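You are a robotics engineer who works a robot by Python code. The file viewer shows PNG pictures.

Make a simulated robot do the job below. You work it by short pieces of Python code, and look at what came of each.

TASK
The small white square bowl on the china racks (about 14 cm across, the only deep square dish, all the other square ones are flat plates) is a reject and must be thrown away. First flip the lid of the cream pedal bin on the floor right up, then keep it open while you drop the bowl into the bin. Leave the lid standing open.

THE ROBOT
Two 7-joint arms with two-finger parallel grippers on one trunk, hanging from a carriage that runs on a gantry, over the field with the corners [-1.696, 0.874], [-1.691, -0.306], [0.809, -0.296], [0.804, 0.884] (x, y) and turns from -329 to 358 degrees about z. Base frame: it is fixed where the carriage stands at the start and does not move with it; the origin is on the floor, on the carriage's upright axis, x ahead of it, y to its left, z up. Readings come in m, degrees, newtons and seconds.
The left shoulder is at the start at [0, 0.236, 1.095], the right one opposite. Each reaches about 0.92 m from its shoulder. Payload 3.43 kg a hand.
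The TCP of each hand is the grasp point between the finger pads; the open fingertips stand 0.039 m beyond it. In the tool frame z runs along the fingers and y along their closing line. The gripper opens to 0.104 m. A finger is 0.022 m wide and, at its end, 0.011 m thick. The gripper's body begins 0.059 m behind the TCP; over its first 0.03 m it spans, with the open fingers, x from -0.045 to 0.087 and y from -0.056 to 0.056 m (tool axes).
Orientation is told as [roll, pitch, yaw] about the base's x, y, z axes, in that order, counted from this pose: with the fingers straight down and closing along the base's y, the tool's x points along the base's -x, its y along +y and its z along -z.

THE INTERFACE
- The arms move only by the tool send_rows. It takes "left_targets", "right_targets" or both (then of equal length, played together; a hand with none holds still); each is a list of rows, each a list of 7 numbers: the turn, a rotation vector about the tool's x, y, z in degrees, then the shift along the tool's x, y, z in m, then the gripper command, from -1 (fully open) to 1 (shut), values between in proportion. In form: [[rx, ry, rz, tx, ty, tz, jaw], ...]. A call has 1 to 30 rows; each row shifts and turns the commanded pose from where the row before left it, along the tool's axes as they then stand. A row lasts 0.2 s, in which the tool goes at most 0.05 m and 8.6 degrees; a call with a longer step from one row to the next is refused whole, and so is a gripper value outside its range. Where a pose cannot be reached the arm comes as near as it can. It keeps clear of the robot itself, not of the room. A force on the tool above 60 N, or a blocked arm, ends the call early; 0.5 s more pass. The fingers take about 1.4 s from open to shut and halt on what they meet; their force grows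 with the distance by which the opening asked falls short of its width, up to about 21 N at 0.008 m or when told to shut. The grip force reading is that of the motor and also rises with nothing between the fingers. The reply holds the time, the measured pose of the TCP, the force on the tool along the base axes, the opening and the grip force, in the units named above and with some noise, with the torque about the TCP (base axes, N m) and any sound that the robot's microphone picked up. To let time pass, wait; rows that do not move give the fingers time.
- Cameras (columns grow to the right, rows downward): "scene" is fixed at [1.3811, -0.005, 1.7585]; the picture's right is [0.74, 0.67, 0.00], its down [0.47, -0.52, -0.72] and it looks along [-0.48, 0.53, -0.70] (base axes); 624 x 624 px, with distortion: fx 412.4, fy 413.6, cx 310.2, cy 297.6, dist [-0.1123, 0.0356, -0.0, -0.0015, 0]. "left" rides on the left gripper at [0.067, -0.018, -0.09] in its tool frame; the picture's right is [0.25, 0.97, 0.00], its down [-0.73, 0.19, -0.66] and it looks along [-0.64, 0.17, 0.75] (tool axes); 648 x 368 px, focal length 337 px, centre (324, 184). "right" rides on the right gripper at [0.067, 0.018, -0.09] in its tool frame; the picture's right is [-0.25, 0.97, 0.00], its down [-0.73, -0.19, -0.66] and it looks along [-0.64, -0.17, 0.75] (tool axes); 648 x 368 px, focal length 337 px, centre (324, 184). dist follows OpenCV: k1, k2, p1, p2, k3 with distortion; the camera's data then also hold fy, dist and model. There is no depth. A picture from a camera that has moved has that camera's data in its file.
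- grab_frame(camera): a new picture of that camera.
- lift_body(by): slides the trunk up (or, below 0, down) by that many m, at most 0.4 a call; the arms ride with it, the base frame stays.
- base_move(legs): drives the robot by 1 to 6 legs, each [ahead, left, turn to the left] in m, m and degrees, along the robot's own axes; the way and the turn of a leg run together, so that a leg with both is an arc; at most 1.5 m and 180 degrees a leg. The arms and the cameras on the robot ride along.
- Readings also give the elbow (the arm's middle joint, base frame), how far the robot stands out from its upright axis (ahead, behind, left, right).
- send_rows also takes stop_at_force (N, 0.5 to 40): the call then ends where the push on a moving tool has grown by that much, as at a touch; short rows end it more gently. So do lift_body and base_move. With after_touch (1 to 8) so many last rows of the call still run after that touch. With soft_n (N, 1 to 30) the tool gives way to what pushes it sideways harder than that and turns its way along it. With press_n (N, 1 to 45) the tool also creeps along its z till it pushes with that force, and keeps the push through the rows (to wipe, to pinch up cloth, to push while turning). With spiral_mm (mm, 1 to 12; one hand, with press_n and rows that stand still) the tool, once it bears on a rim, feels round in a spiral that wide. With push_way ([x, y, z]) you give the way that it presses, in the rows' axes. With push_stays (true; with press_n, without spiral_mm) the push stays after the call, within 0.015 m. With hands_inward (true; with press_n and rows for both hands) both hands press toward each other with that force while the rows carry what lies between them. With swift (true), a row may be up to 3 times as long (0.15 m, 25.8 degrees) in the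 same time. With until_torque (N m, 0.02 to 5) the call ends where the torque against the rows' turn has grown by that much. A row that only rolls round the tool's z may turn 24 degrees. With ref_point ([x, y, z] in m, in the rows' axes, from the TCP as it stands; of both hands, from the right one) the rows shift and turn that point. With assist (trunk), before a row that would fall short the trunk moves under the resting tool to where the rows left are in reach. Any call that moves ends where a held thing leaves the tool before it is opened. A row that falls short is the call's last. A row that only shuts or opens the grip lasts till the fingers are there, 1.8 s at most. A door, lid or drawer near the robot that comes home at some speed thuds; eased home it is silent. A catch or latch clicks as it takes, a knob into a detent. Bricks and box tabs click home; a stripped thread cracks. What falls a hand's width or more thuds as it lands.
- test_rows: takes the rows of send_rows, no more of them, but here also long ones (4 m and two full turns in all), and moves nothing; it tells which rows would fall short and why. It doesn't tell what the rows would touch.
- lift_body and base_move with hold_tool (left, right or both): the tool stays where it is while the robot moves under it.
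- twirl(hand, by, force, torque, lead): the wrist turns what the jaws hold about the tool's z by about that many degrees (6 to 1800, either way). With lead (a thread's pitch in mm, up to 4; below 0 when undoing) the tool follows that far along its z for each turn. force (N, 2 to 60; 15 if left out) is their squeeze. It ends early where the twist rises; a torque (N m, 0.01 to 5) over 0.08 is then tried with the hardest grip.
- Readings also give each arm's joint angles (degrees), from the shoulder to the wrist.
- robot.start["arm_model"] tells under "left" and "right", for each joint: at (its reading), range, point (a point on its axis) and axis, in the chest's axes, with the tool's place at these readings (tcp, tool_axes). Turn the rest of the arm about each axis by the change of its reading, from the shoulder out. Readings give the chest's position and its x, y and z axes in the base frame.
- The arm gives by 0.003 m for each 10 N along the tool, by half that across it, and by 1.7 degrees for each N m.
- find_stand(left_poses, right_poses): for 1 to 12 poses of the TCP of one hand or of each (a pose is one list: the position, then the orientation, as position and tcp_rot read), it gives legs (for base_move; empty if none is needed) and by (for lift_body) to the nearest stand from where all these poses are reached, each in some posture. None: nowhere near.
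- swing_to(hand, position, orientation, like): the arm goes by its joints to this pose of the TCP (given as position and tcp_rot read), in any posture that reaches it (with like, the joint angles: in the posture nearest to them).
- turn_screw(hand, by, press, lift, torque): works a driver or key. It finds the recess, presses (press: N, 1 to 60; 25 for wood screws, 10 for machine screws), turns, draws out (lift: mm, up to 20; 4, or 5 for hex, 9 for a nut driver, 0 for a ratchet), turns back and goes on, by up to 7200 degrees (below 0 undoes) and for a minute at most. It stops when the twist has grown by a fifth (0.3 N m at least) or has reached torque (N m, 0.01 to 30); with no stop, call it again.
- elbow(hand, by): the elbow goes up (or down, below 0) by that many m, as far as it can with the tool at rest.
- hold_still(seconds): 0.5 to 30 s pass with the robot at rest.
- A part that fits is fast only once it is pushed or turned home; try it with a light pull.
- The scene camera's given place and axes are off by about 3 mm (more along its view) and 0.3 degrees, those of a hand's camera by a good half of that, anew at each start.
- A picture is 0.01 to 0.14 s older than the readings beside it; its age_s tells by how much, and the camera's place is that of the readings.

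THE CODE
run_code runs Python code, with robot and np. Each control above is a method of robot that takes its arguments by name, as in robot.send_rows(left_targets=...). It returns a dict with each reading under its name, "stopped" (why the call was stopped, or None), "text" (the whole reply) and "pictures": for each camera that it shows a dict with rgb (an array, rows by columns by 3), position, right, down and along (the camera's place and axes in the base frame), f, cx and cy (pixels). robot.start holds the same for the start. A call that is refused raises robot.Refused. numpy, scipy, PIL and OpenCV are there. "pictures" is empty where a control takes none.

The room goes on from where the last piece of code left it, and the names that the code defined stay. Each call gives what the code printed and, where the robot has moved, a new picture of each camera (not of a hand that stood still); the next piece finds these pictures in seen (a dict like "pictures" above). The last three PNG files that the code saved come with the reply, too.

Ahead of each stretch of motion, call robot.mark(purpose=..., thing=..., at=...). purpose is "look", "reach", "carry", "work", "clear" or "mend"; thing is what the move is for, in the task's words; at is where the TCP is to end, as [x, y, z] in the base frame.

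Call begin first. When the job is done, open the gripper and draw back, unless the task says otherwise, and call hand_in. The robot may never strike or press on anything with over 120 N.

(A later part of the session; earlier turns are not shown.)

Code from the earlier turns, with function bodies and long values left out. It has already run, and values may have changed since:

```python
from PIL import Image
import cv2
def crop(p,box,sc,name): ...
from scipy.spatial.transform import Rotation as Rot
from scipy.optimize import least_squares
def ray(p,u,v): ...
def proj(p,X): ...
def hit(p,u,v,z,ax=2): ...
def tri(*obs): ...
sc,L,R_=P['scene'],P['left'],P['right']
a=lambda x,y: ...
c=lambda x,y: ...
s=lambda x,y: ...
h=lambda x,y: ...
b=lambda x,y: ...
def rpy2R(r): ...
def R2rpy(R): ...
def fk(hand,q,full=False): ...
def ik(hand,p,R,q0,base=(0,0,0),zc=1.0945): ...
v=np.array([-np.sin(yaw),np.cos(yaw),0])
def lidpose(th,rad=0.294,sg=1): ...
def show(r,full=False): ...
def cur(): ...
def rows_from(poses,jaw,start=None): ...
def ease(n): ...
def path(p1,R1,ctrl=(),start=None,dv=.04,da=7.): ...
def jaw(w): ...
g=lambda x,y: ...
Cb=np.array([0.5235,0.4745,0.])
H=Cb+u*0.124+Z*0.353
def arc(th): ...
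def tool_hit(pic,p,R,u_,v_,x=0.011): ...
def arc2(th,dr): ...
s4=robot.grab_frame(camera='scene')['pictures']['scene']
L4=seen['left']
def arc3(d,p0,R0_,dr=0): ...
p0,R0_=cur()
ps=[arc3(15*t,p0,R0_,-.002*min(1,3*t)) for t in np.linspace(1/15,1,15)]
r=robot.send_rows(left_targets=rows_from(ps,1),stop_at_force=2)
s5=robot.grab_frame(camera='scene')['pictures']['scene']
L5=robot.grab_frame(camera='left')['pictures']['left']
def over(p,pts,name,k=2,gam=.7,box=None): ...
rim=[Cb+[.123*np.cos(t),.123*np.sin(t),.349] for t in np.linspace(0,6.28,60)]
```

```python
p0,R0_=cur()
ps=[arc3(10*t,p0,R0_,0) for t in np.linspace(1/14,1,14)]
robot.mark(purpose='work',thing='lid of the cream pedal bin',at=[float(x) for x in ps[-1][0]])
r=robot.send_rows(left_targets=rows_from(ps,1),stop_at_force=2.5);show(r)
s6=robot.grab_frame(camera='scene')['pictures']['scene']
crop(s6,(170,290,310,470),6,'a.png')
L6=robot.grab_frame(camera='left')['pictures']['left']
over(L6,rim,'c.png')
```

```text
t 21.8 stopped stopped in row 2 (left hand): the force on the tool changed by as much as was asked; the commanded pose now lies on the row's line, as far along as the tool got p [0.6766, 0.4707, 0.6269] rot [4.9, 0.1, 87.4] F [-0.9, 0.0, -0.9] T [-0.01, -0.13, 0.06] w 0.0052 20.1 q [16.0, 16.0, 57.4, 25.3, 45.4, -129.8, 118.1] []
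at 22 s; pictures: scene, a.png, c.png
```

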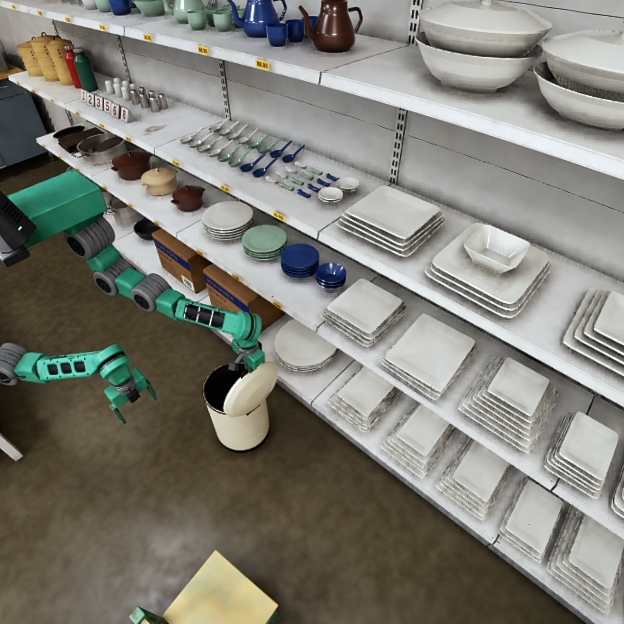

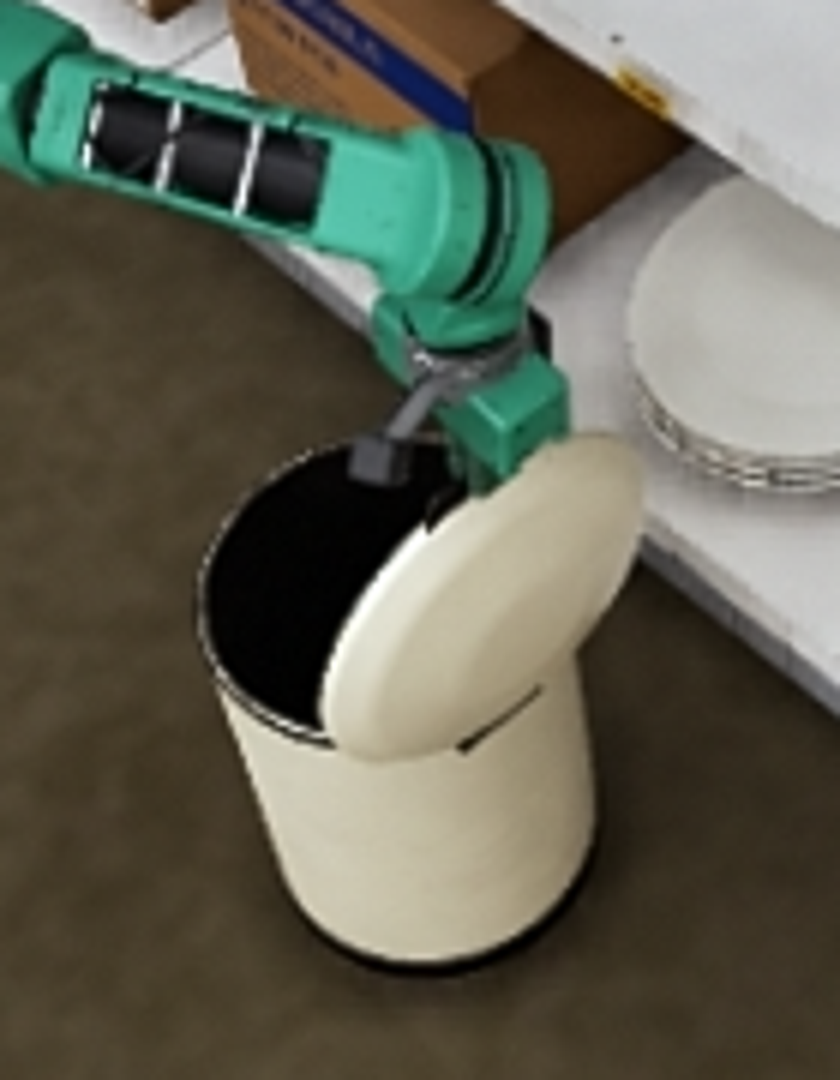

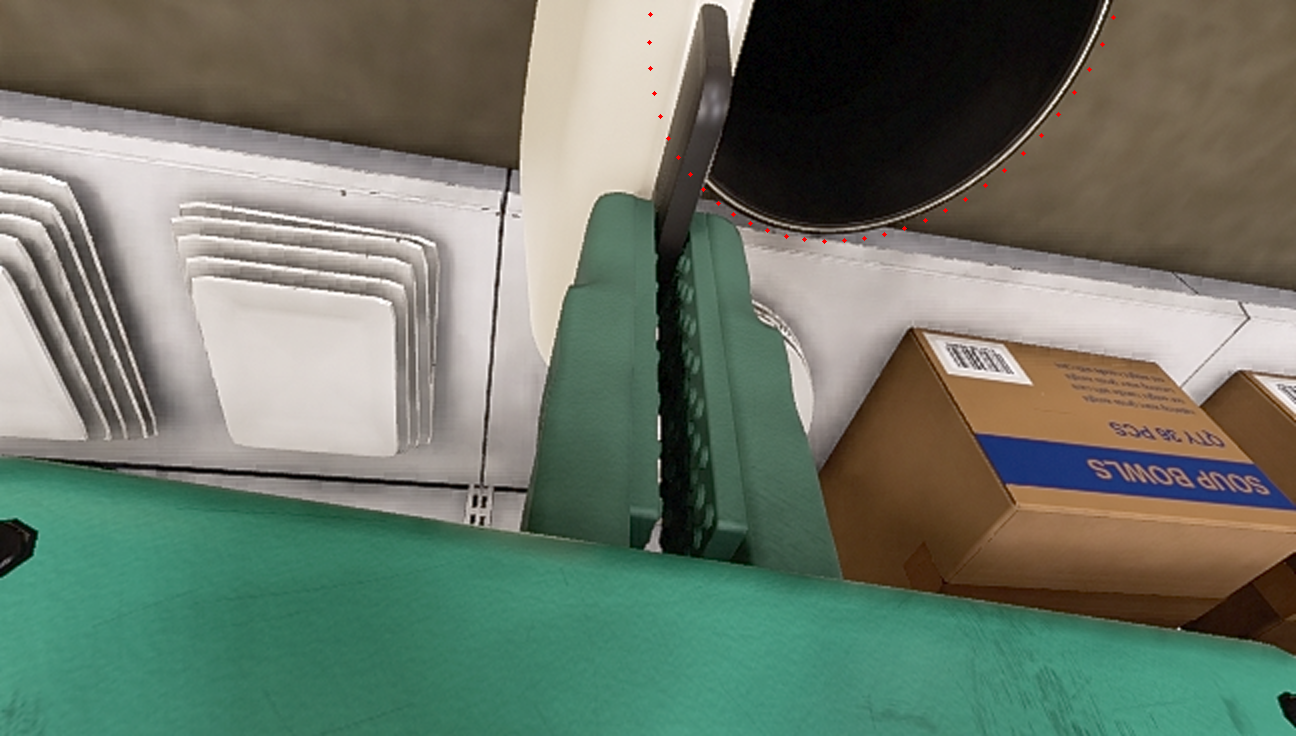

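```python
p0,R0_=cur()
p1=p0+[0.002,0,0.06]
robot.mark(purpose='clear',thing='lid of the cream pedal bin',at=[float(x) for x in p1])
ps=path(p1,R0_,dv=.025)
r=robot.send_rows(left_targets=[[0,0,0,0,0,0,jaw(.016)]]+rows_from(ps,np.linspace(jaw(.02),jaw(.05),len(ps))));show(r)
s6=robot.grab_frame(camera='scene')['pictures']['scene']
crop(s6,(170,290,310,470),6,'a.png')
Rb=rpy2R([30,0,0])
for base,zc in [((.68,.13,0),1.3),((.7,.16,0),1.3),((.7,.16,0),1.36)]:
    q=np.array(r['left_joint angles'])
    for p in[(1.18,.80,1.20),(1.18,.85,1.18),(1.18,.885,1.12),(1.18,.88,1.16),(1.1,.62,1.15)]:
        q,e,ea=ik('left',p,Rb,q,base,zc);print(base,zc,q.round(0),round(e,3),round(ea,1))
```

```text
t 23.7 stopped None p [0.6793, 0.469, 0.6879] rot [5.3, 0.1, 87.0] F [-0.2, 0.4, 0.6] T [0.0, -0.04, -0.04] w 0.0496 0.0 q [15.9, 18.8, 64.5, 19.8, 51.2, -138.6, 123.5] []
(0.68, 0.13, 0) 1.3 [  33.   38.   51.   34.   23. -132.    4.] 0.0 0.0
(0.68, 0.13, 0) 1.3 [  37.   45.   42.   31.   19. -123.   -3.] 0.0 0.0
(0.68, 0.13, 0) 1.3 [  39.   47.   35.   30.   13. -111.   -8.] 0.0 0.0
(0.68, 0.13, 0) 1.3 [  39.   50.   37.   29.   16. -116.   -6.] 0.0 0.0
(0.68, 0.13, 0) 1.3 [  19.  -13.   85.   58.   33. -153.   28.] 0.0 0.0
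(0.7, 0.16, 0) 1.3 [  32.   30.   56.   42.   27. -140.    9.] 0.0 0.0
(0.7, 0.16, 0) 1.3 [  36.   35.   48.   40.   23. -131.    1.] 0.0 0.0
(0.7, 0.16, 0) 1.3 [  39.   36.   42.   40.   17. -119.   -5.] 0.0 0.0
(0.7, 0.16, 0) 1.3 [  38.   38.   44.   38.   20. -124.   -3.] 0.0 0.0
(0.7, 0.16, 0) 1.3 [  16.  -23.   91.   61.   36. -157.   34.] 0.0 0.0
(0.7, 0.16, 0) 1.36 [  32.   22.   58.   43.   22. -131.    5.] 0.0 0.0
(0.7, 0.16, 0) 1.36 [  36.   28.   51.   39.   18. -122.   -2.] 0.0 0.0
(0.7, 0.16, 0) 1.36 [  38.   30.   43.   37.   13. -110.   -7.] 0.0 0.0
(0.7, 0.16, 0) 1.36 [  38.   32.   46.   37.   15. -116.   -6.] 0.0 0.0
(0.7, 0.16, 0) 1.36 [  16.  -23.   77.   72.   29. -149.   29.] 0.0 0.0
at 24 s; pictures: scene, left, a.png
```

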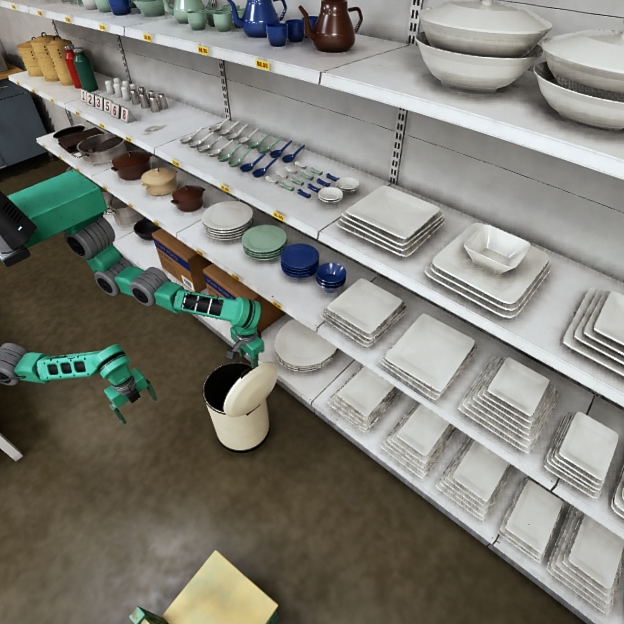

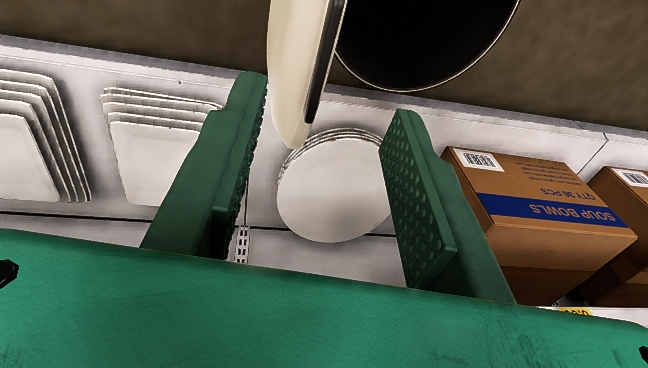

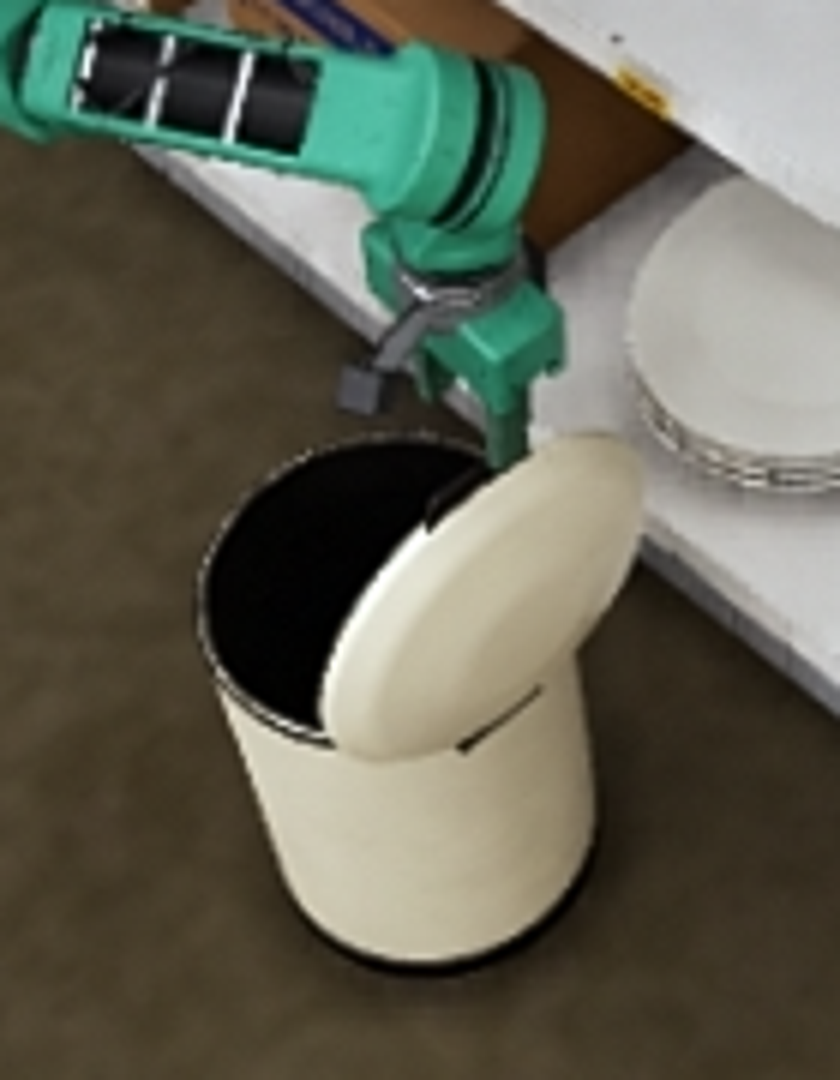

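```python
L7=seen['left']
robot.mark(purpose='reach',thing='small white square bowl',at=[1.18,0.885,1.12])
show(robot.lift_body(by=0.32))
r=robot.base_move(legs=[[0.57,0.09,0]]);show(r)
if not r['stopped']:
    ps=path([1.18,0.77,1.20],Rb,ctrl=[(1.2,0.62,1.2)])
    rows=rows_from(ps,jaw(.05));t=robot.test_rows(left_targets=rows)['text'];print(t)
    if t.startswith('every'): show(robot.send_rows(left_targets=rows),True)
L8=robot.grab_frame(camera='left')['pictures']['left']
Image.fromarray(L8['rgb']).resize((1296,736),Image.BICUBIC).save('b.png')
```

```text
t 28.3 stopped None p [0.6785, 0.4697, 1.0063] rot [5.3, 0.1, 87.0] F [1.0, 1.1, -0.1] T [0.01, -0.01, 0.02] w 0.0496 0.2 q [15.9, 19.0, 64.9, 19.0, 51.1, -138.4, 123.5] []
t 31.9 stopped None p [1.242, 0.5569, 1.0079] rot [5.3, 0.1, 87.0] F [0.1, -0.6, 0.8] T [-0.03, -0.01, 0.01] w 0.0496 0.0 q [15.9, 18.9, 65.2, 18.9, 51.2, -138.6, 123.6] []
every row is in reach
time: 35.3
left_position: [1.1809, 0.7722, 1.1996]
left_tcp_rot: [30.0, 0.0, -0.4]
left_contact_force: [-0.5, -0.2, -0.5]
left_ft_torque: [0.0, 0.01, -0.02]
left_gripper_width: 0.0496
left_finger_force: 0.0
left_joint angles: [29.0, 24.7, 67.0, 33.9, 25.1, -137.8, 10.6]
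left_elbow: [0.89, 0.5069, 1.1961]
right_position: [1.0914, 0.2103, 0.9641]
right_tcp_rot: [0.0, 0.0, -0.1]
right_contact_force: [-0.8, 0.4, 0.3]
right_ft_torque: [-0.03, 0.0, 0.01]
right_gripper_width: 0.1041
right_finger_force: 0.1
right_joint angles: [-35.7, -14.5, 77.3, 44.1, 51.2, -136.3, 86.9]
right_elbow: [0.7909, -0.005, 1.1034]
left joints allow a turn about the tool's z of: [190.0, -160.0]
trunk travel left (down, up): [-0.318, 0.322]
robot x, y, heading: [0.6934, 0.1584, -0.0]
stands out: [0.539, 0.12, 0.658, 0.343]
chest position: [0.6924, 0.1592, 1.301]
chest axes: [[1.0, -0.0015, 0.0], [0.0015, 1.0, 0.0001], [0.0, -0.0001, 1.0]]
at 35 s; pictures: scene, right, left, b.png
```

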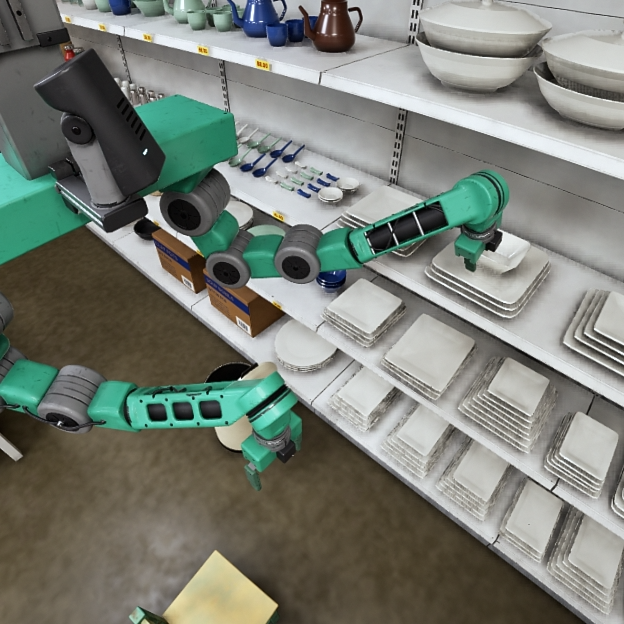

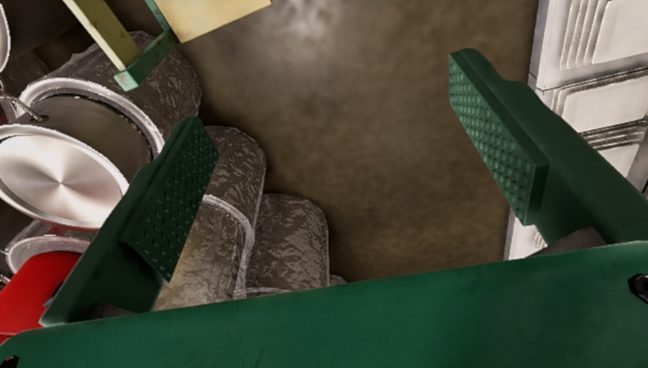

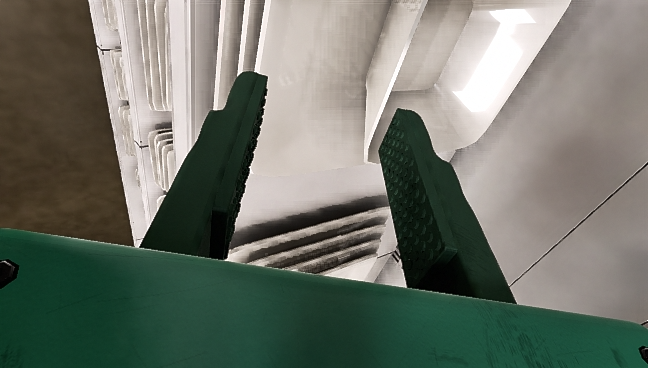

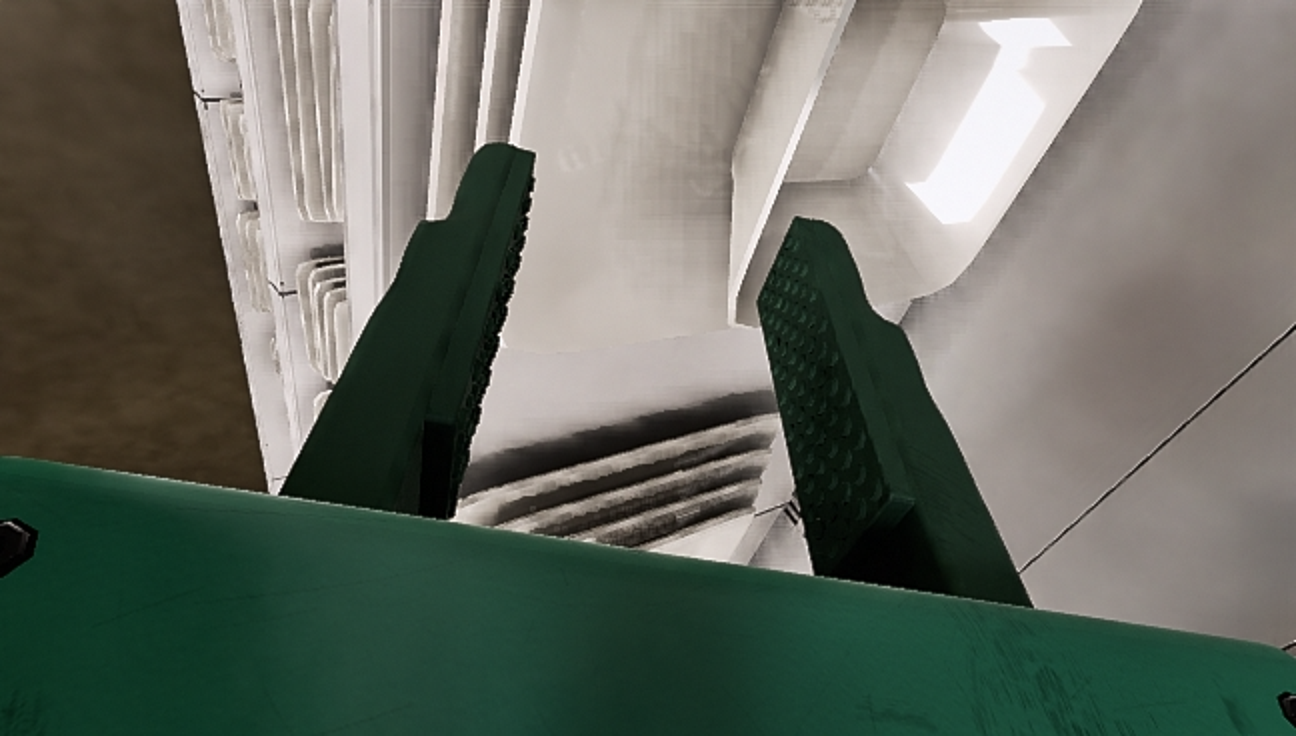

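```python
print('front right rim',tri((L8,*h(734,322)),(sc,*b(618,408))))
print('back right rim',tri((L8,*h(950,287)),(sc,*b(722,262))))
print('inner back right',tri((L8,*h(870,175)),(sc,*b(592,350))))
print('outer front right base',tri((L8,*h(732,175)),(sc,*b(545,443))))
ed=[(L8,[h(856,0),h(812,110),h(757,250)],1,-1,.003),(L8,[h(1142,0),h(1060,135),h(985,250)],1,1,0),(L8,[h(758,324),h(912,298)],0,1,0),
(sc,[b(380,310),b(560,397)],1,-1,0),(sc,[b(500,158),b(680,235)],1,1,0),(sc,[b(655,378),b(708,298)],0,1,0),(sc,[b(345,238),b(420,165)],0,-1,0)]
def f(x):
    cx,cy,z,hw,ya=x;Q=Rot.from_euler('z',ya).as_matrix();o=[]
    for p,qs,ax,sg,ins in ed:
        for q in qs:o.append(((Q.T@(hit(p,*q,z)-[cx,cy,z]))[ax]-sg*(hw-ins))*(1000 if p is L8 else 250))
    return o
rr=least_squares(f,[1.18,.94,1.135,.07,0]);print(rr.x,np.round(rr.fun,1))
for z in(1.125,1.135,1.145):
    print(z,[hit(L8,*h(*q),z)[:2] for q in[(850,0),(750,250),(1142,0),(985,250),(758,324),(912,298)]])
for z in(1.07,1.08,1.09):
    print(z,[hit(L8,*h(*q),z)[:2] for q in[(783,0),(732,165),(943,20),(875,165),(800,183)]])
print('shelf edge',[hit(L8,*h(*q),1.04) for q in[(370,0),(385,250)]])
p,R=cur();sN=seen['scene']
over(sN,[p+R@[0,-.03,.028],p+R@[0,.03,.028],p-R[:,2]*.214],'a.png',k=6,gam=1,box=(420,150,560,300))
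```

```text
front right rim (array([1.2449, 0.8665, 1.1383]), [0.0037, 0.0037])
back right rim (array([1.2431, 0.9905, 1.1405]), [0.0046, 0.0046])
inner back right (array([1.2116, 0.9563, 1.0972]), [0.0032, 0.0032])
outer front right base (array([1.2179, 0.8918, 1.0871]), [0.0052, 0.0052])
[1.1784 0.9299 1.1337 0.0706 0.0354] [-0.  -0.5 -0.8 -3.3  0.6  0.6 -1.7  2.   3.3  2.2  4.4  3.7 -0.5 -0.7
 -0.5  0.2]
1.125 [array([1.1416, 0.8682]), array([1.2215, 0.8691]), array([1.1258, 1.0136]), array([1.235 , 1.0217]), array([1.2581, 0.8898]), array([1.2586, 0.9858])]
1.135 [array([1.1396, 0.8573]), array([1.2138, 0.8582]), array([1.1248, 0.9926]), array([1.2264, 1.0001]), array([1.2478, 0.8774]), array([1.2483, 0.9667])]
1.145 [array([1.1375, 0.8464]), array([1.2061, 0.8472]), array([1.1238, 0.9715]), array([1.2178, 0.9785]), array([1.2376, 0.8651]), array([1.2381, 0.9476])]
1.07 [array([1.1566, 0.8959]), array([1.2194, 0.8994]), array([1.1546, 0.9856]), array([1.2203, 0.9887]), array([1.2287, 0.9433])]
1.08 [array([1.1543, 0.8867]), array([1.2139, 0.89  ]), array([1.1524, 0.9718]), array([1.2148, 0.9748]), array([1.2228, 0.9316])]
1.09 [array([1.1521, 0.8774]), array([1.2085, 0.8806]), array([1.1503, 0.958 ]), array([1.2093, 0.9608]), array([1.2169, 0.92  ])]
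shelf edge [array([1.1806, 0.7653, 1.04  ]), array([1.2696, 0.7695, 1.04  ])]
at 35 s; pictures: a.png
```

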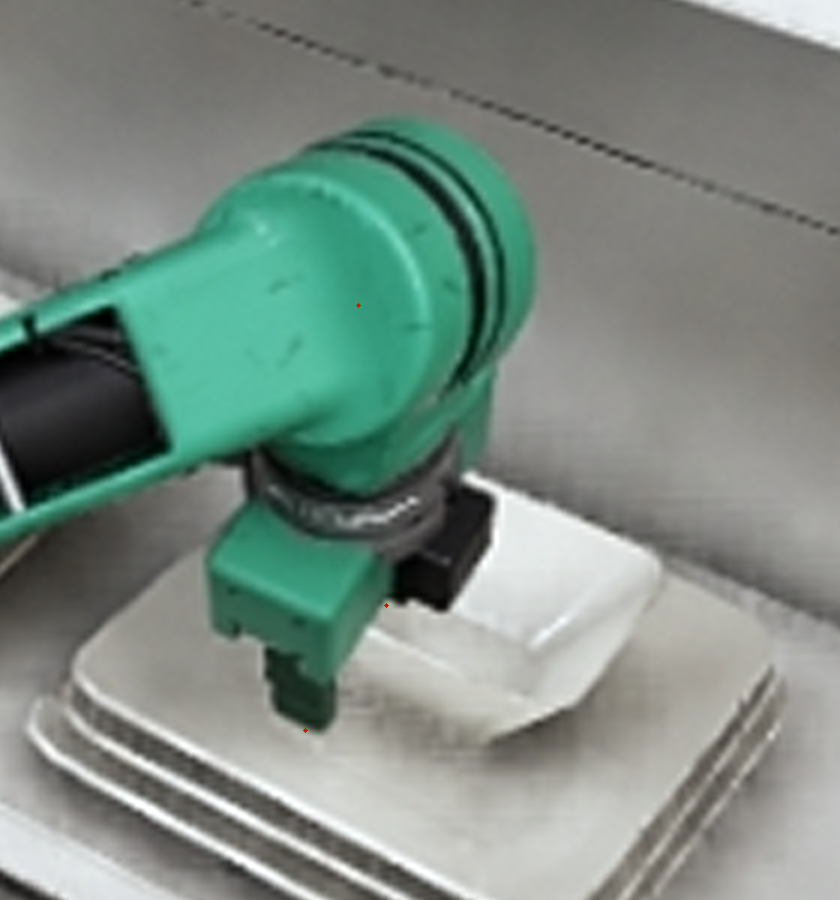

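```python
Rb=rpy2R([30,0,1.3])
rimp=np.array([1.180,0.860,1.134])
robot.mark(purpose='reach',thing='small white square bowl',at=[float(x) for x in rimp+Rb[:,2]*.014])
ps=path(rimp-Rb[:,2]*.04,Rb,ctrl=[rimp-Rb[:,2]*.07],dv=.03)
show(robot.send_rows(left_targets=rows_from(ps,jaw(.028))))
L9=robot.grab_frame(camera='left')['pictures']['left']
Q=Rot.from_euler('z',1.5,degrees=True).as_matrix()
sq=lambda hw,z:[np.array([1.178,.9295,z])+Q@np.array(w) for t in np.linspace(-hw,hw,15) for w in([t,-hw,0],[t,hw,0],[hw,t,0],[-hw,t,0])]
over(L9,sq(.0706,1.134)+sq(.036,1.078),'b.png',gam=1.2)
```

```text
t 36.6 stopped None p [1.1795, 0.8392, 1.1694] rot [30.0, 0.1, 1.6] F [0.0, 0.2, 0.3] T [0.01, 0.01, 0.01] w 0.0277 0.1 q [34.6, 32.7, 56.3, 30.7, 19.4, -126.4, 2.8] []
at 37 s; pictures: scene, left, b.png
```

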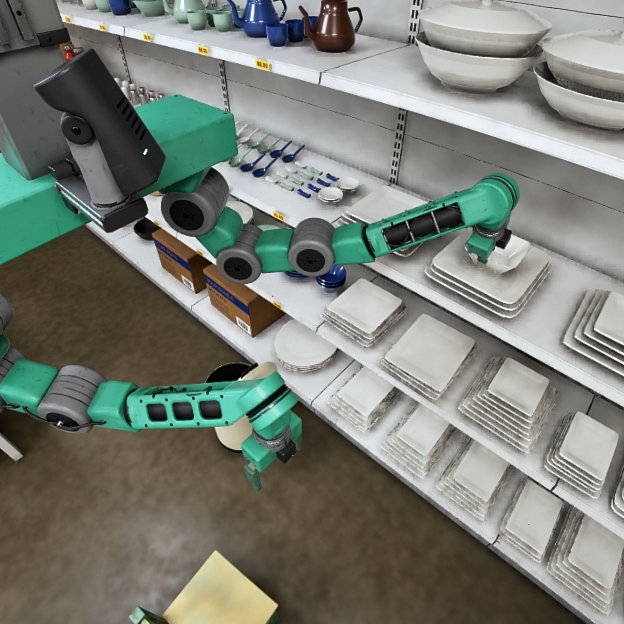

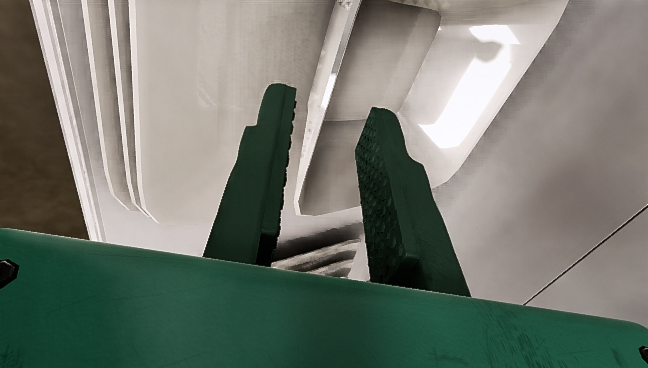

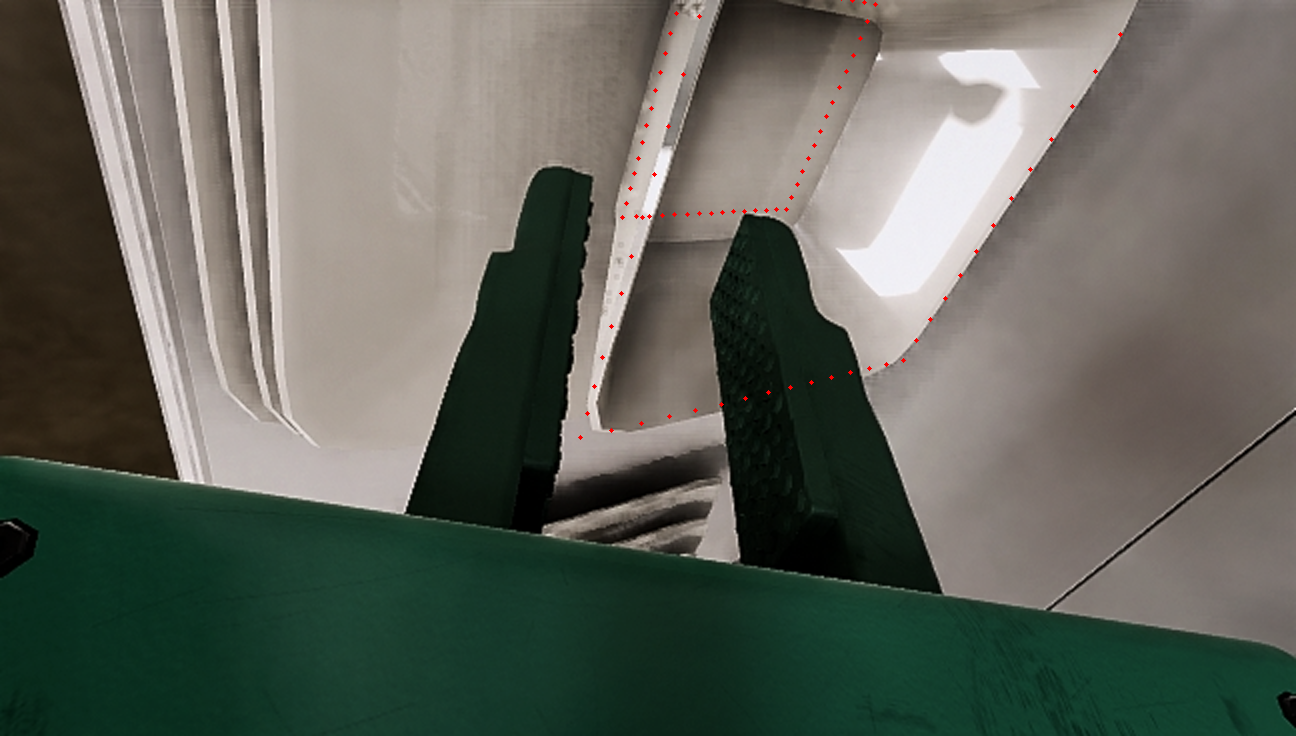

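```python
print('base',tri((L9,*h(795,226)),(L8,*h(870,175))),tri((L9,*h(615,222)),(L8,*h(732,175))),'rim',tri((L9,*h(594,429)),(L8,*h(733,323))))
rimp=np.array([1.179,0.8605,1.134])
ps=path(rimp+Rb[:,2]*.014,Rb,dv=.012)
r=robot.send_rows(left_targets=rows_from(ps,jaw(.024)),stop_at_force=5);show(r)
if not r['stopped']: show(robot.send_rows(left_targets=[[0,0,0,0,0,0,1]]))
L10=robot.grab_frame(camera='left')['pictures']['left']
over(L10,sq(.0706,1.134),'b.png',gam=1.2)
```

```text
base (array([1.2166, 0.9675, 1.0848]), [0.0004, 0.0004]) (array([1.2184, 0.8934, 1.0773]), [0.0013, 0.0013]) rim (array([1.2418, 0.8606, 1.1385]), [0.0001, 0.0001])
t 39.6 stopped None p [1.1801, 0.867, 1.1221] rot [30.0, 0.0, 1.6] F [0.7, -0.2, -0.3] T [0.02, 0.01, -0.01] w 0.0235 0.1 q [36.8, 32.7, 51.0, 30.8, 15.4, -117.8, -1.9] []
t 40.5 stopped None p [1.18, 0.8672, 1.1221] rot [30.1, 0.0, 1.1] F [-0.3, -0.3, 0.4] T [0.03, 0.0, -0.01] w 0.0077 21.1 q [36.8, 32.4, 51.2, 31.1, 15.4, -117.6, -2.6] []
at 41 s; pictures: scene, left, b.png
```

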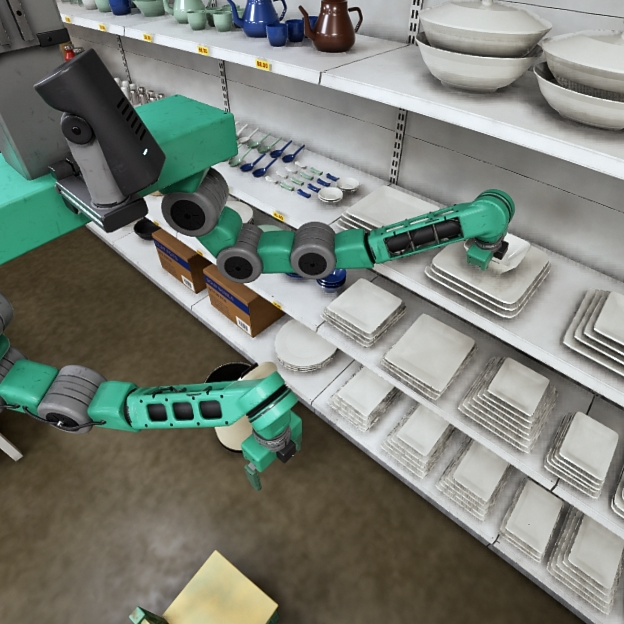

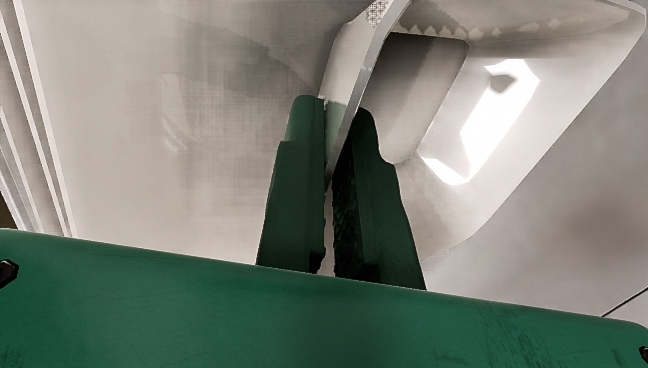

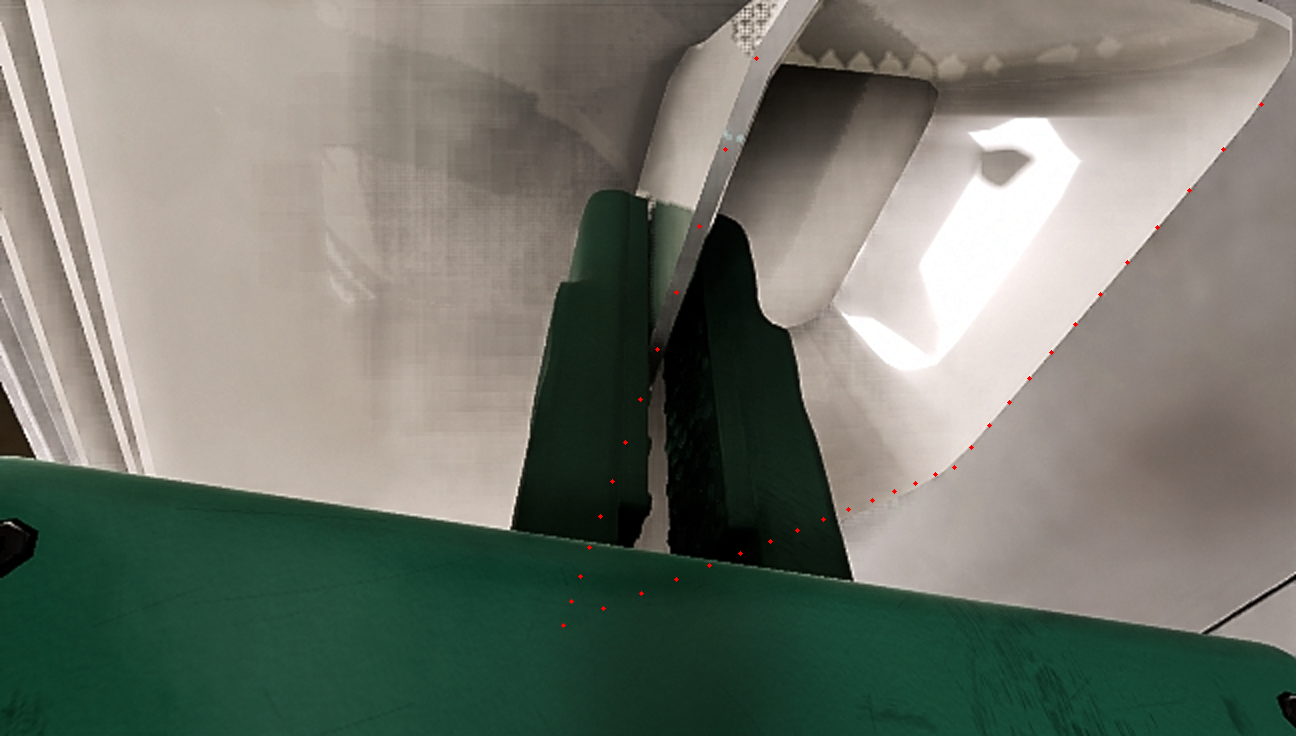

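```python
pg,Rg=cur()
bowl_t=[Rg.T@(w-pg) for w in sq(.0706,1.134)+sq(.038,1.077)]
bc_t=Rg.T@(np.array([1.178,.9295,1.134])-pg)
robot.mark(purpose='carry',thing='small white square bowl',at=[float(x) for x in pg+[0,-.015,.045]])
ps=path(pg+[0,-.015,.045],Rg,ctrl=[pg+[0,0,.03]],dv=.015)
show(robot.send_rows(left_targets=rows_from(ps,1)))
L11=robot.grab_frame(camera='left')['pictures']['left']
p,R=cur();over(L11,[p+R@w for w in bowl_t],'b.png',gam=1.2)
for base,zc in [((.33,.16,0),1.05),((.25,.16,0),1.0),((.33,.1,0),1.0)]:
    q=np.array(r['left_joint angles'])
    for pp,ro in[((.55,.43,.85),30),((.52,.41,.7),30),((.52,.41,.5),25),((.52,.42,.36),10),((.52,.43,.28),0),((.52,.43,.12),0)]:
        q,e,ea=ik('left',pp,rpy2R([ro,0,0]),q,base,zc);print(base,zc,q.round(0),round(e,3),round(ea,1))
for pic,qs in((L7,[(672,55),(720,130),(790,172),(860,181),(940,150),(1000,85),(1038,5)]),(L6,[(705,188),(760,222),(830,232),(930,210),(1030,130),(1110,5)])):
  for z in(.34,.35):
    Qp=np.array([hit(pic,*h(*q),z)[:2] for q in qs])
    rr=least_squares(lambda w:np.linalg.norm(Qp-w[:2],axis=1)-w[2],[.5,.47,.12]);print(z,rr.x,np.abs(rr.fun).max())
```

```text
t 41.9 stopped None p [1.1796, 0.8521, 1.1653] rot [29.8, 0.0, 1.1] F [0.4, 0.8, -2.2] T [-0.15, 0.03, -0.03] w 0.0077 21.1 q [35.7, 34.5, 54.8, 29.5, 19.0, -124.5, 0.6] []
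(0.33, 0.16, 0) 1.05 [ -15.  -66.   59.  134.   39. -164.   67.] 0.027 10.8
(0.33, 0.16, 0) 1.05 [ -26.  -66.   48.  123.   39. -159.   84.] 0.0 0.0
(0.33, 0.16, 0) 1.05 [ -22.  -54.   30.  105.   13. -111.   59.] 0.0 0.0
(0.33, 0.16, 0) 1.05 [ -4. -42.  19.  87.  11. -78.  31.] 0.0 0.0
(0.33, 0.16, 0) 1.05 [ 10. -29.  12.  72.  17. -64.   7.] 0.0 0.0
(0.33, 0.16, 0) 1.05 [ 10.  14. -13.  19.   5. -21.  -5.] 0.033 2.2
(0.25, 0.16, 0) 1.0 [ -13.  -66.   95.   99.   36. -164.   63.] 0.026 10.3
(0.25, 0.16, 0) 1.0 [ -19.  -66.   78.  100.   41. -163.   79.] 0.0 0.0
(0.25, 0.16, 0) 1.0 [ -16.  -54.   54.   88.   15. -117.   54.] 0.0 0.0
(0.25, 0.16, 0) 1.0 [ -3. -43.  41.  75.  15. -87.  31.] 0.0 0.0
(0.25, 0.16, 0) 1.0 [  7. -32.  32.  62.  21. -74.  13.] 0.0 0.0
(0.25, 0.16, 0) 1.0 [  7.  22. -13.  19.   8. -31.   1.] 0.011 1.2
(0.33, 0.1, 0) 1.0 [  -1.  -66.   68.  133.   37. -164.   50.] 0.024 9.9
(0.33, 0.1, 0) 1.0 [ -10.  -66.   46.  133.   33. -154.   61.] 0.0 0.0
(0.33, 0.1, 0) 1.0 [  -5.  -58.   28.  116.   10. -108.   41.] 0.0 0.0
(0.33, 0.1, 0) 1.0 [ 14. -45.  19.  98.  13. -83.  13.] 0.0 0.0
(0.33, 0.1, 0) 1.0 [ 26. -33.  14.  82.  21. -74.  -6.] 0.0 0.0
(0.33, 0.1, 0) 1.0 [ 26.   6.  -7.  32.   9. -36. -17.] 0.0 0.0
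0.34 [0.5122 0.4772 0.114 ] 0.005501799689805784
0.35 [0.5165 0.4754 0.1114] 0.005375264004878186
0.34 [0.525  0.472  0.1251] 0.0016999305933531328
0.35 [0.5296 0.4701 0.1217] 0.001654562834133455
at 42 s; pictures: scene, left, b.png
```

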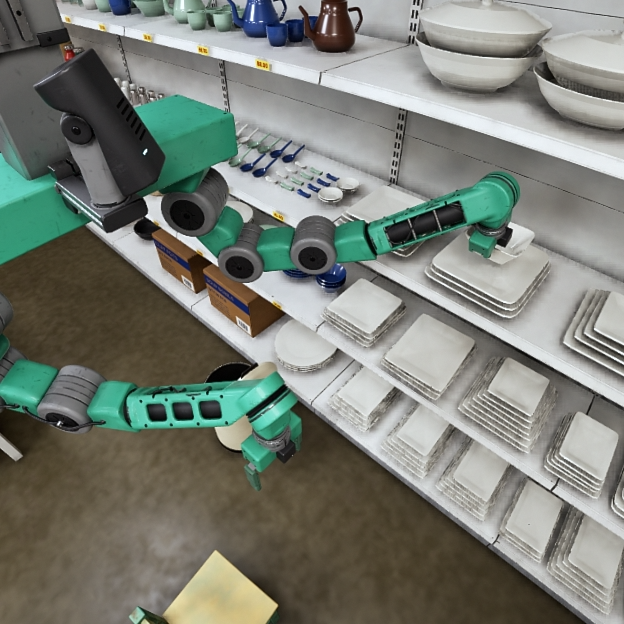

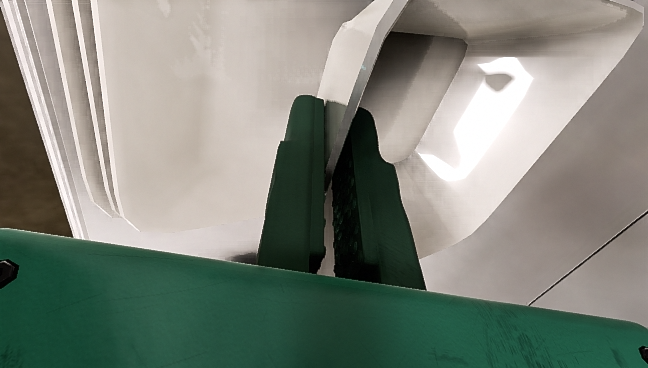

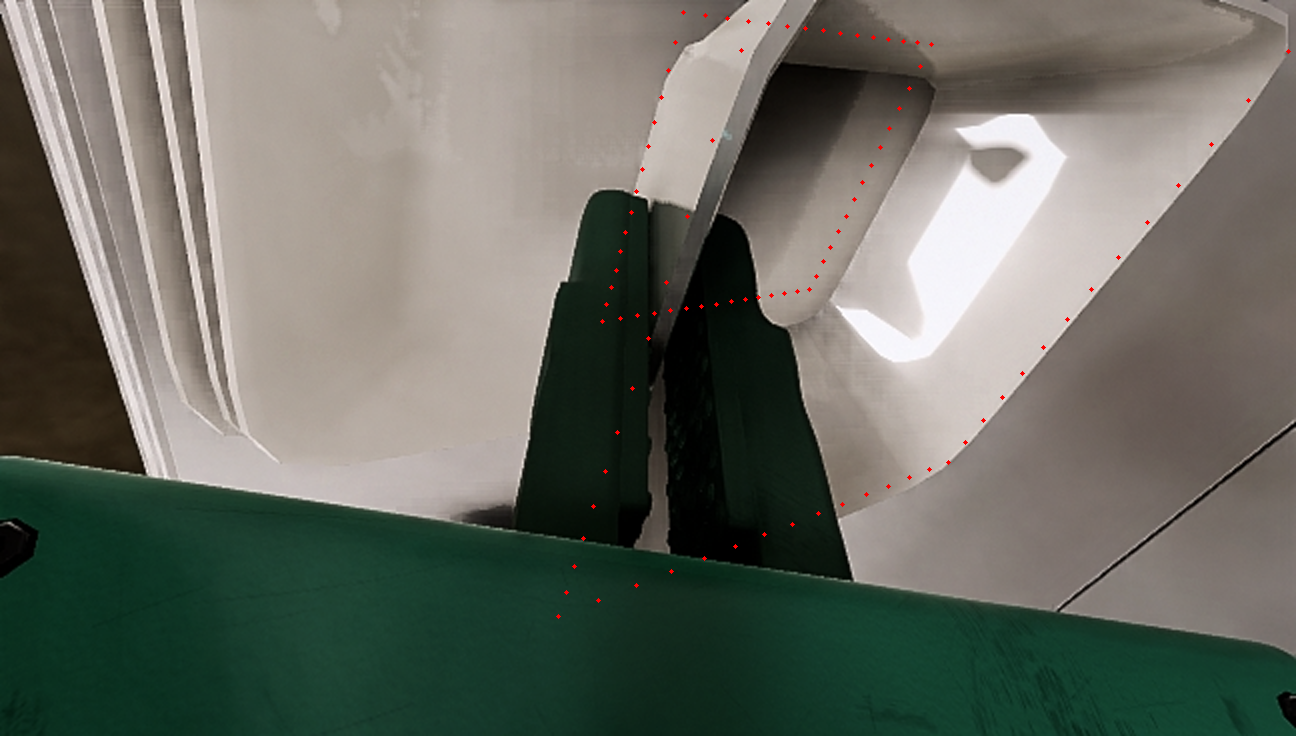

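```python
ps=path([0.96,0.50,0.86],rpy2R([10,0,0]),ctrl=[(1.17,0.55,1.20),(1.06,0.47,1.12)],dv=.042)
B=np.array(bowl_t)
mz=min([w[2] for p,R in ps for w in p+B@R.T if w[1]>0.74]);print(len(ps),'lowest over shelf',mz)
rows=rows_from(ps,1);t=robot.test_rows(left_targets=rows)['text'];print(t)
if mz>1.075 and t.startswith('every'):
    mz2=min([w[2] for p,R in ps for w in p+B@R.T if w[1]>0.785]);print('over plates',mz2)
    if mz2>1.10:
        robot.mark(purpose='carry',thing='small white square bowl',at=[0.525,0.43,0.56])
        r=robot.send_rows(left_targets=rows);show(r)
        if not r['stopped']:
            r=robot.base_move(legs=[[-0.445,-0.07,0]]);show(r,True)
```

```text
21 lowest over shelf 1.1124865431545299
left hand would fall short: row 10 (row 10: joint 3, 6 at its end (1 is at the shoulder); short by 0.026 m and 1.0 degrees; another posture of the arm reaches the last pose; with assist the robot looks for a place from which the rows are in reach)
at 42 s; pictures: scene
```

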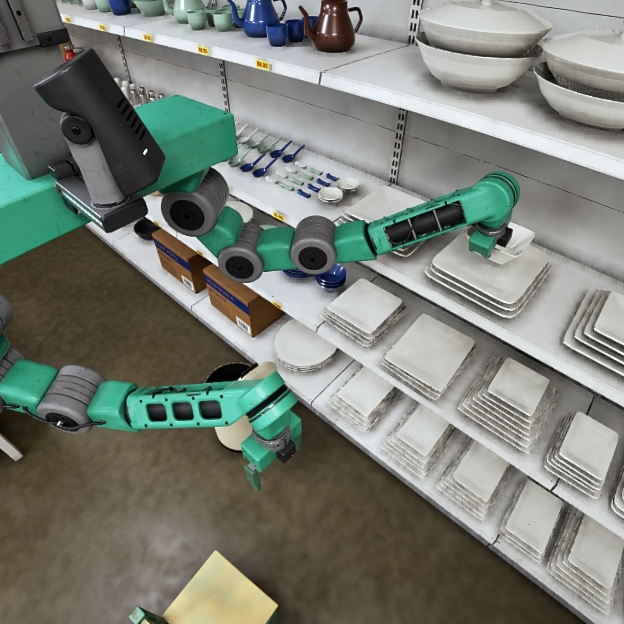

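```python
ok=False
for ctrl,ro in [([(1.20,0.58,1.20),(1.20,0.52,1.02)],15),([(1.22,0.58,1.20),(1.24,0.54,1.0)],20)]:
    ps=path([0.96,0.50,0.86],rpy2R([ro,0,0]),ctrl=ctrl,dv=.042)
    mz=min([w[2] for p,R in ps for w in p+B@R.T if w[1]>0.74]);mz2=min([w[2] for p,R in ps for w in p+B@R.T if w[1]>0.785])
    rows=rows_from(ps,1);t=robot.test_rows(left_targets=rows)['text'];print(len(ps),mz,mz2,t)
    if mz>1.07 and mz2>1.10 and t.startswith('every'): ok=True;break
if ok:
    robot.mark(purpose='carry',thing='small white square bowl',at=[0.52,0.43,0.86])
    r=robot.send_rows(left_targets=rows);show(r)
    if not r['stopped']:
        r=robot.base_move(legs=[[-0.445,-0.07,0]]);show(r,True)
```

```text
20 1.0957318632763817 1.106817241745296 every row is in reach
t 46.4 stopped None p [0.9617, 0.5019, 0.8616] rot [15.3, 0.2, 0.1] F [-1.0, -0.3, -2.5] T [-0.16, 0.04, -0.01] w 0.0077 20.8 q [10.4, -67.6, 70.0, 91.5, 21.1, -111.4, 25.3] []
time: 49.5
left_position: [0.515, 0.4324, 0.8615]
left_tcp_rot: [15.3, 0.0, -0.1]
left_contact_force: [0.0, 0.5, -2.8]
left_ft_torque: [-0.15, 0.0, 0.01]
left_gripper_width: 0.0077
left_finger_force: 20.9
left_joint angles: [10.5, -67.5, 69.5, 92.1, 21.1, -111.1, 25.1]
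left_elbow: [0.1457, 0.3084, 1.0791]
right_position: [0.6461, 0.1407, 0.9645]
right_tcp_rot: [-0.2, 0.1, -0.2]
right_contact_force: [-0.9, 0.2, 0.0]
right_ft_torque: [0.02, 0.04, 0.01]
right_gripper_width: 0.1041
right_finger_force: 0.1
right_joint angles: [-35.7, -14.7, 78.0, 43.5, 51.0, -136.0, 86.7]
right_elbow: [0.3448, -0.0756, 1.1035]
trunk travel left (down, up): [-0.314, 0.326]
robot x, y, heading: [0.2461, 0.0937, -0.4]
stands out: [0.453, 0.223, 0.38, 0.343]
chest position: [0.248, 0.0909, 1.3018]
chest axes: [[1.0, -0.0044, -0.0001], [0.0044, 1.0, -0.0001], [0.0001, 0.0001, 1.0]]
at 50 s; pictures: scene, right, left
```

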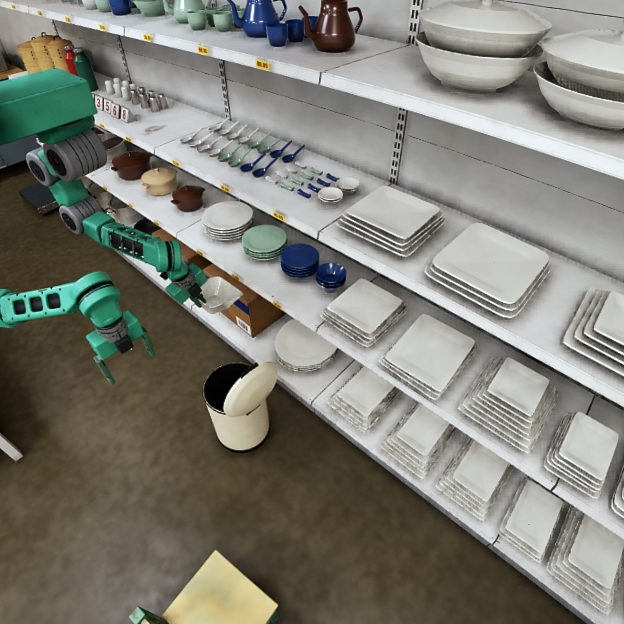

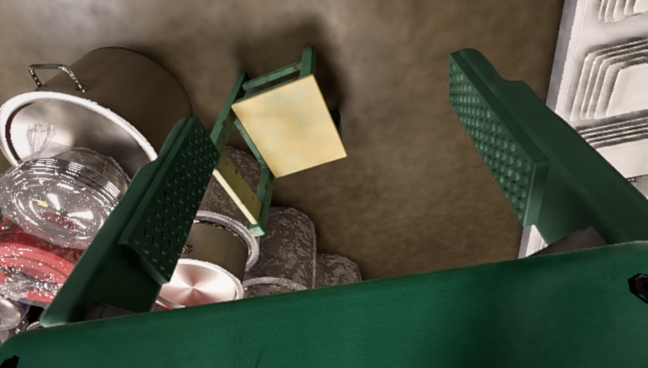

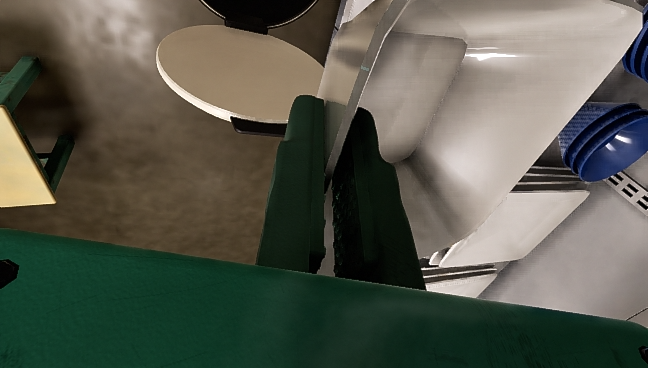

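```python
robot.mark(purpose='carry',thing='small white square bowl',at=[0.526,0.432,0.47])
r=robot.lift_body(by=-0.29);show(r)
Rd=rpy2R([-18,0,0])
ps=path([0.526,0.432,0.47],Rd,dv=.03,da=6)
rows=rows_from(ps,1);t=robot.test_rows(left_targets=rows)['text'];print(t)
if t.startswith('every') and not r['stopped']: show(robot.send_rows(left_targets=rows))
L12=robot.grab_frame(camera='left')['pictures']['left'];s12=robot.grab_frame(camera='scene')['pictures']['scene']
over(L12,rim,'b.png');over(s12,rim,'a.png',k=6,gam=1,box=(150,290,310,470))
```

```text
t 53.5 stopped None p [0.5165, 0.4312, 0.5716] rot [15.3, 0.0, -0.1] F [0.0, 0.4, -2.9] T [-0.15, 0.02, -0.01] w 0.0077 20.9 q [10.6, -67.1, 68.8, 92.6, 21.2, -111.4, 25.1] []
every row is in reach
t 55.8 stopped None p [0.5252, 0.4327, 0.4708] rot [-17.7, 0.1, 0.3] F [-0.7, -0.2, -2.9] T [-0.07, -0.01, 0.01] w 0.0077 21.1 q [31.9, -46.6, 59.5, 71.5, 53.2, -115.0, 6.5] []
at 56 s; pictures: scene, right, left, b.png, a.png
```

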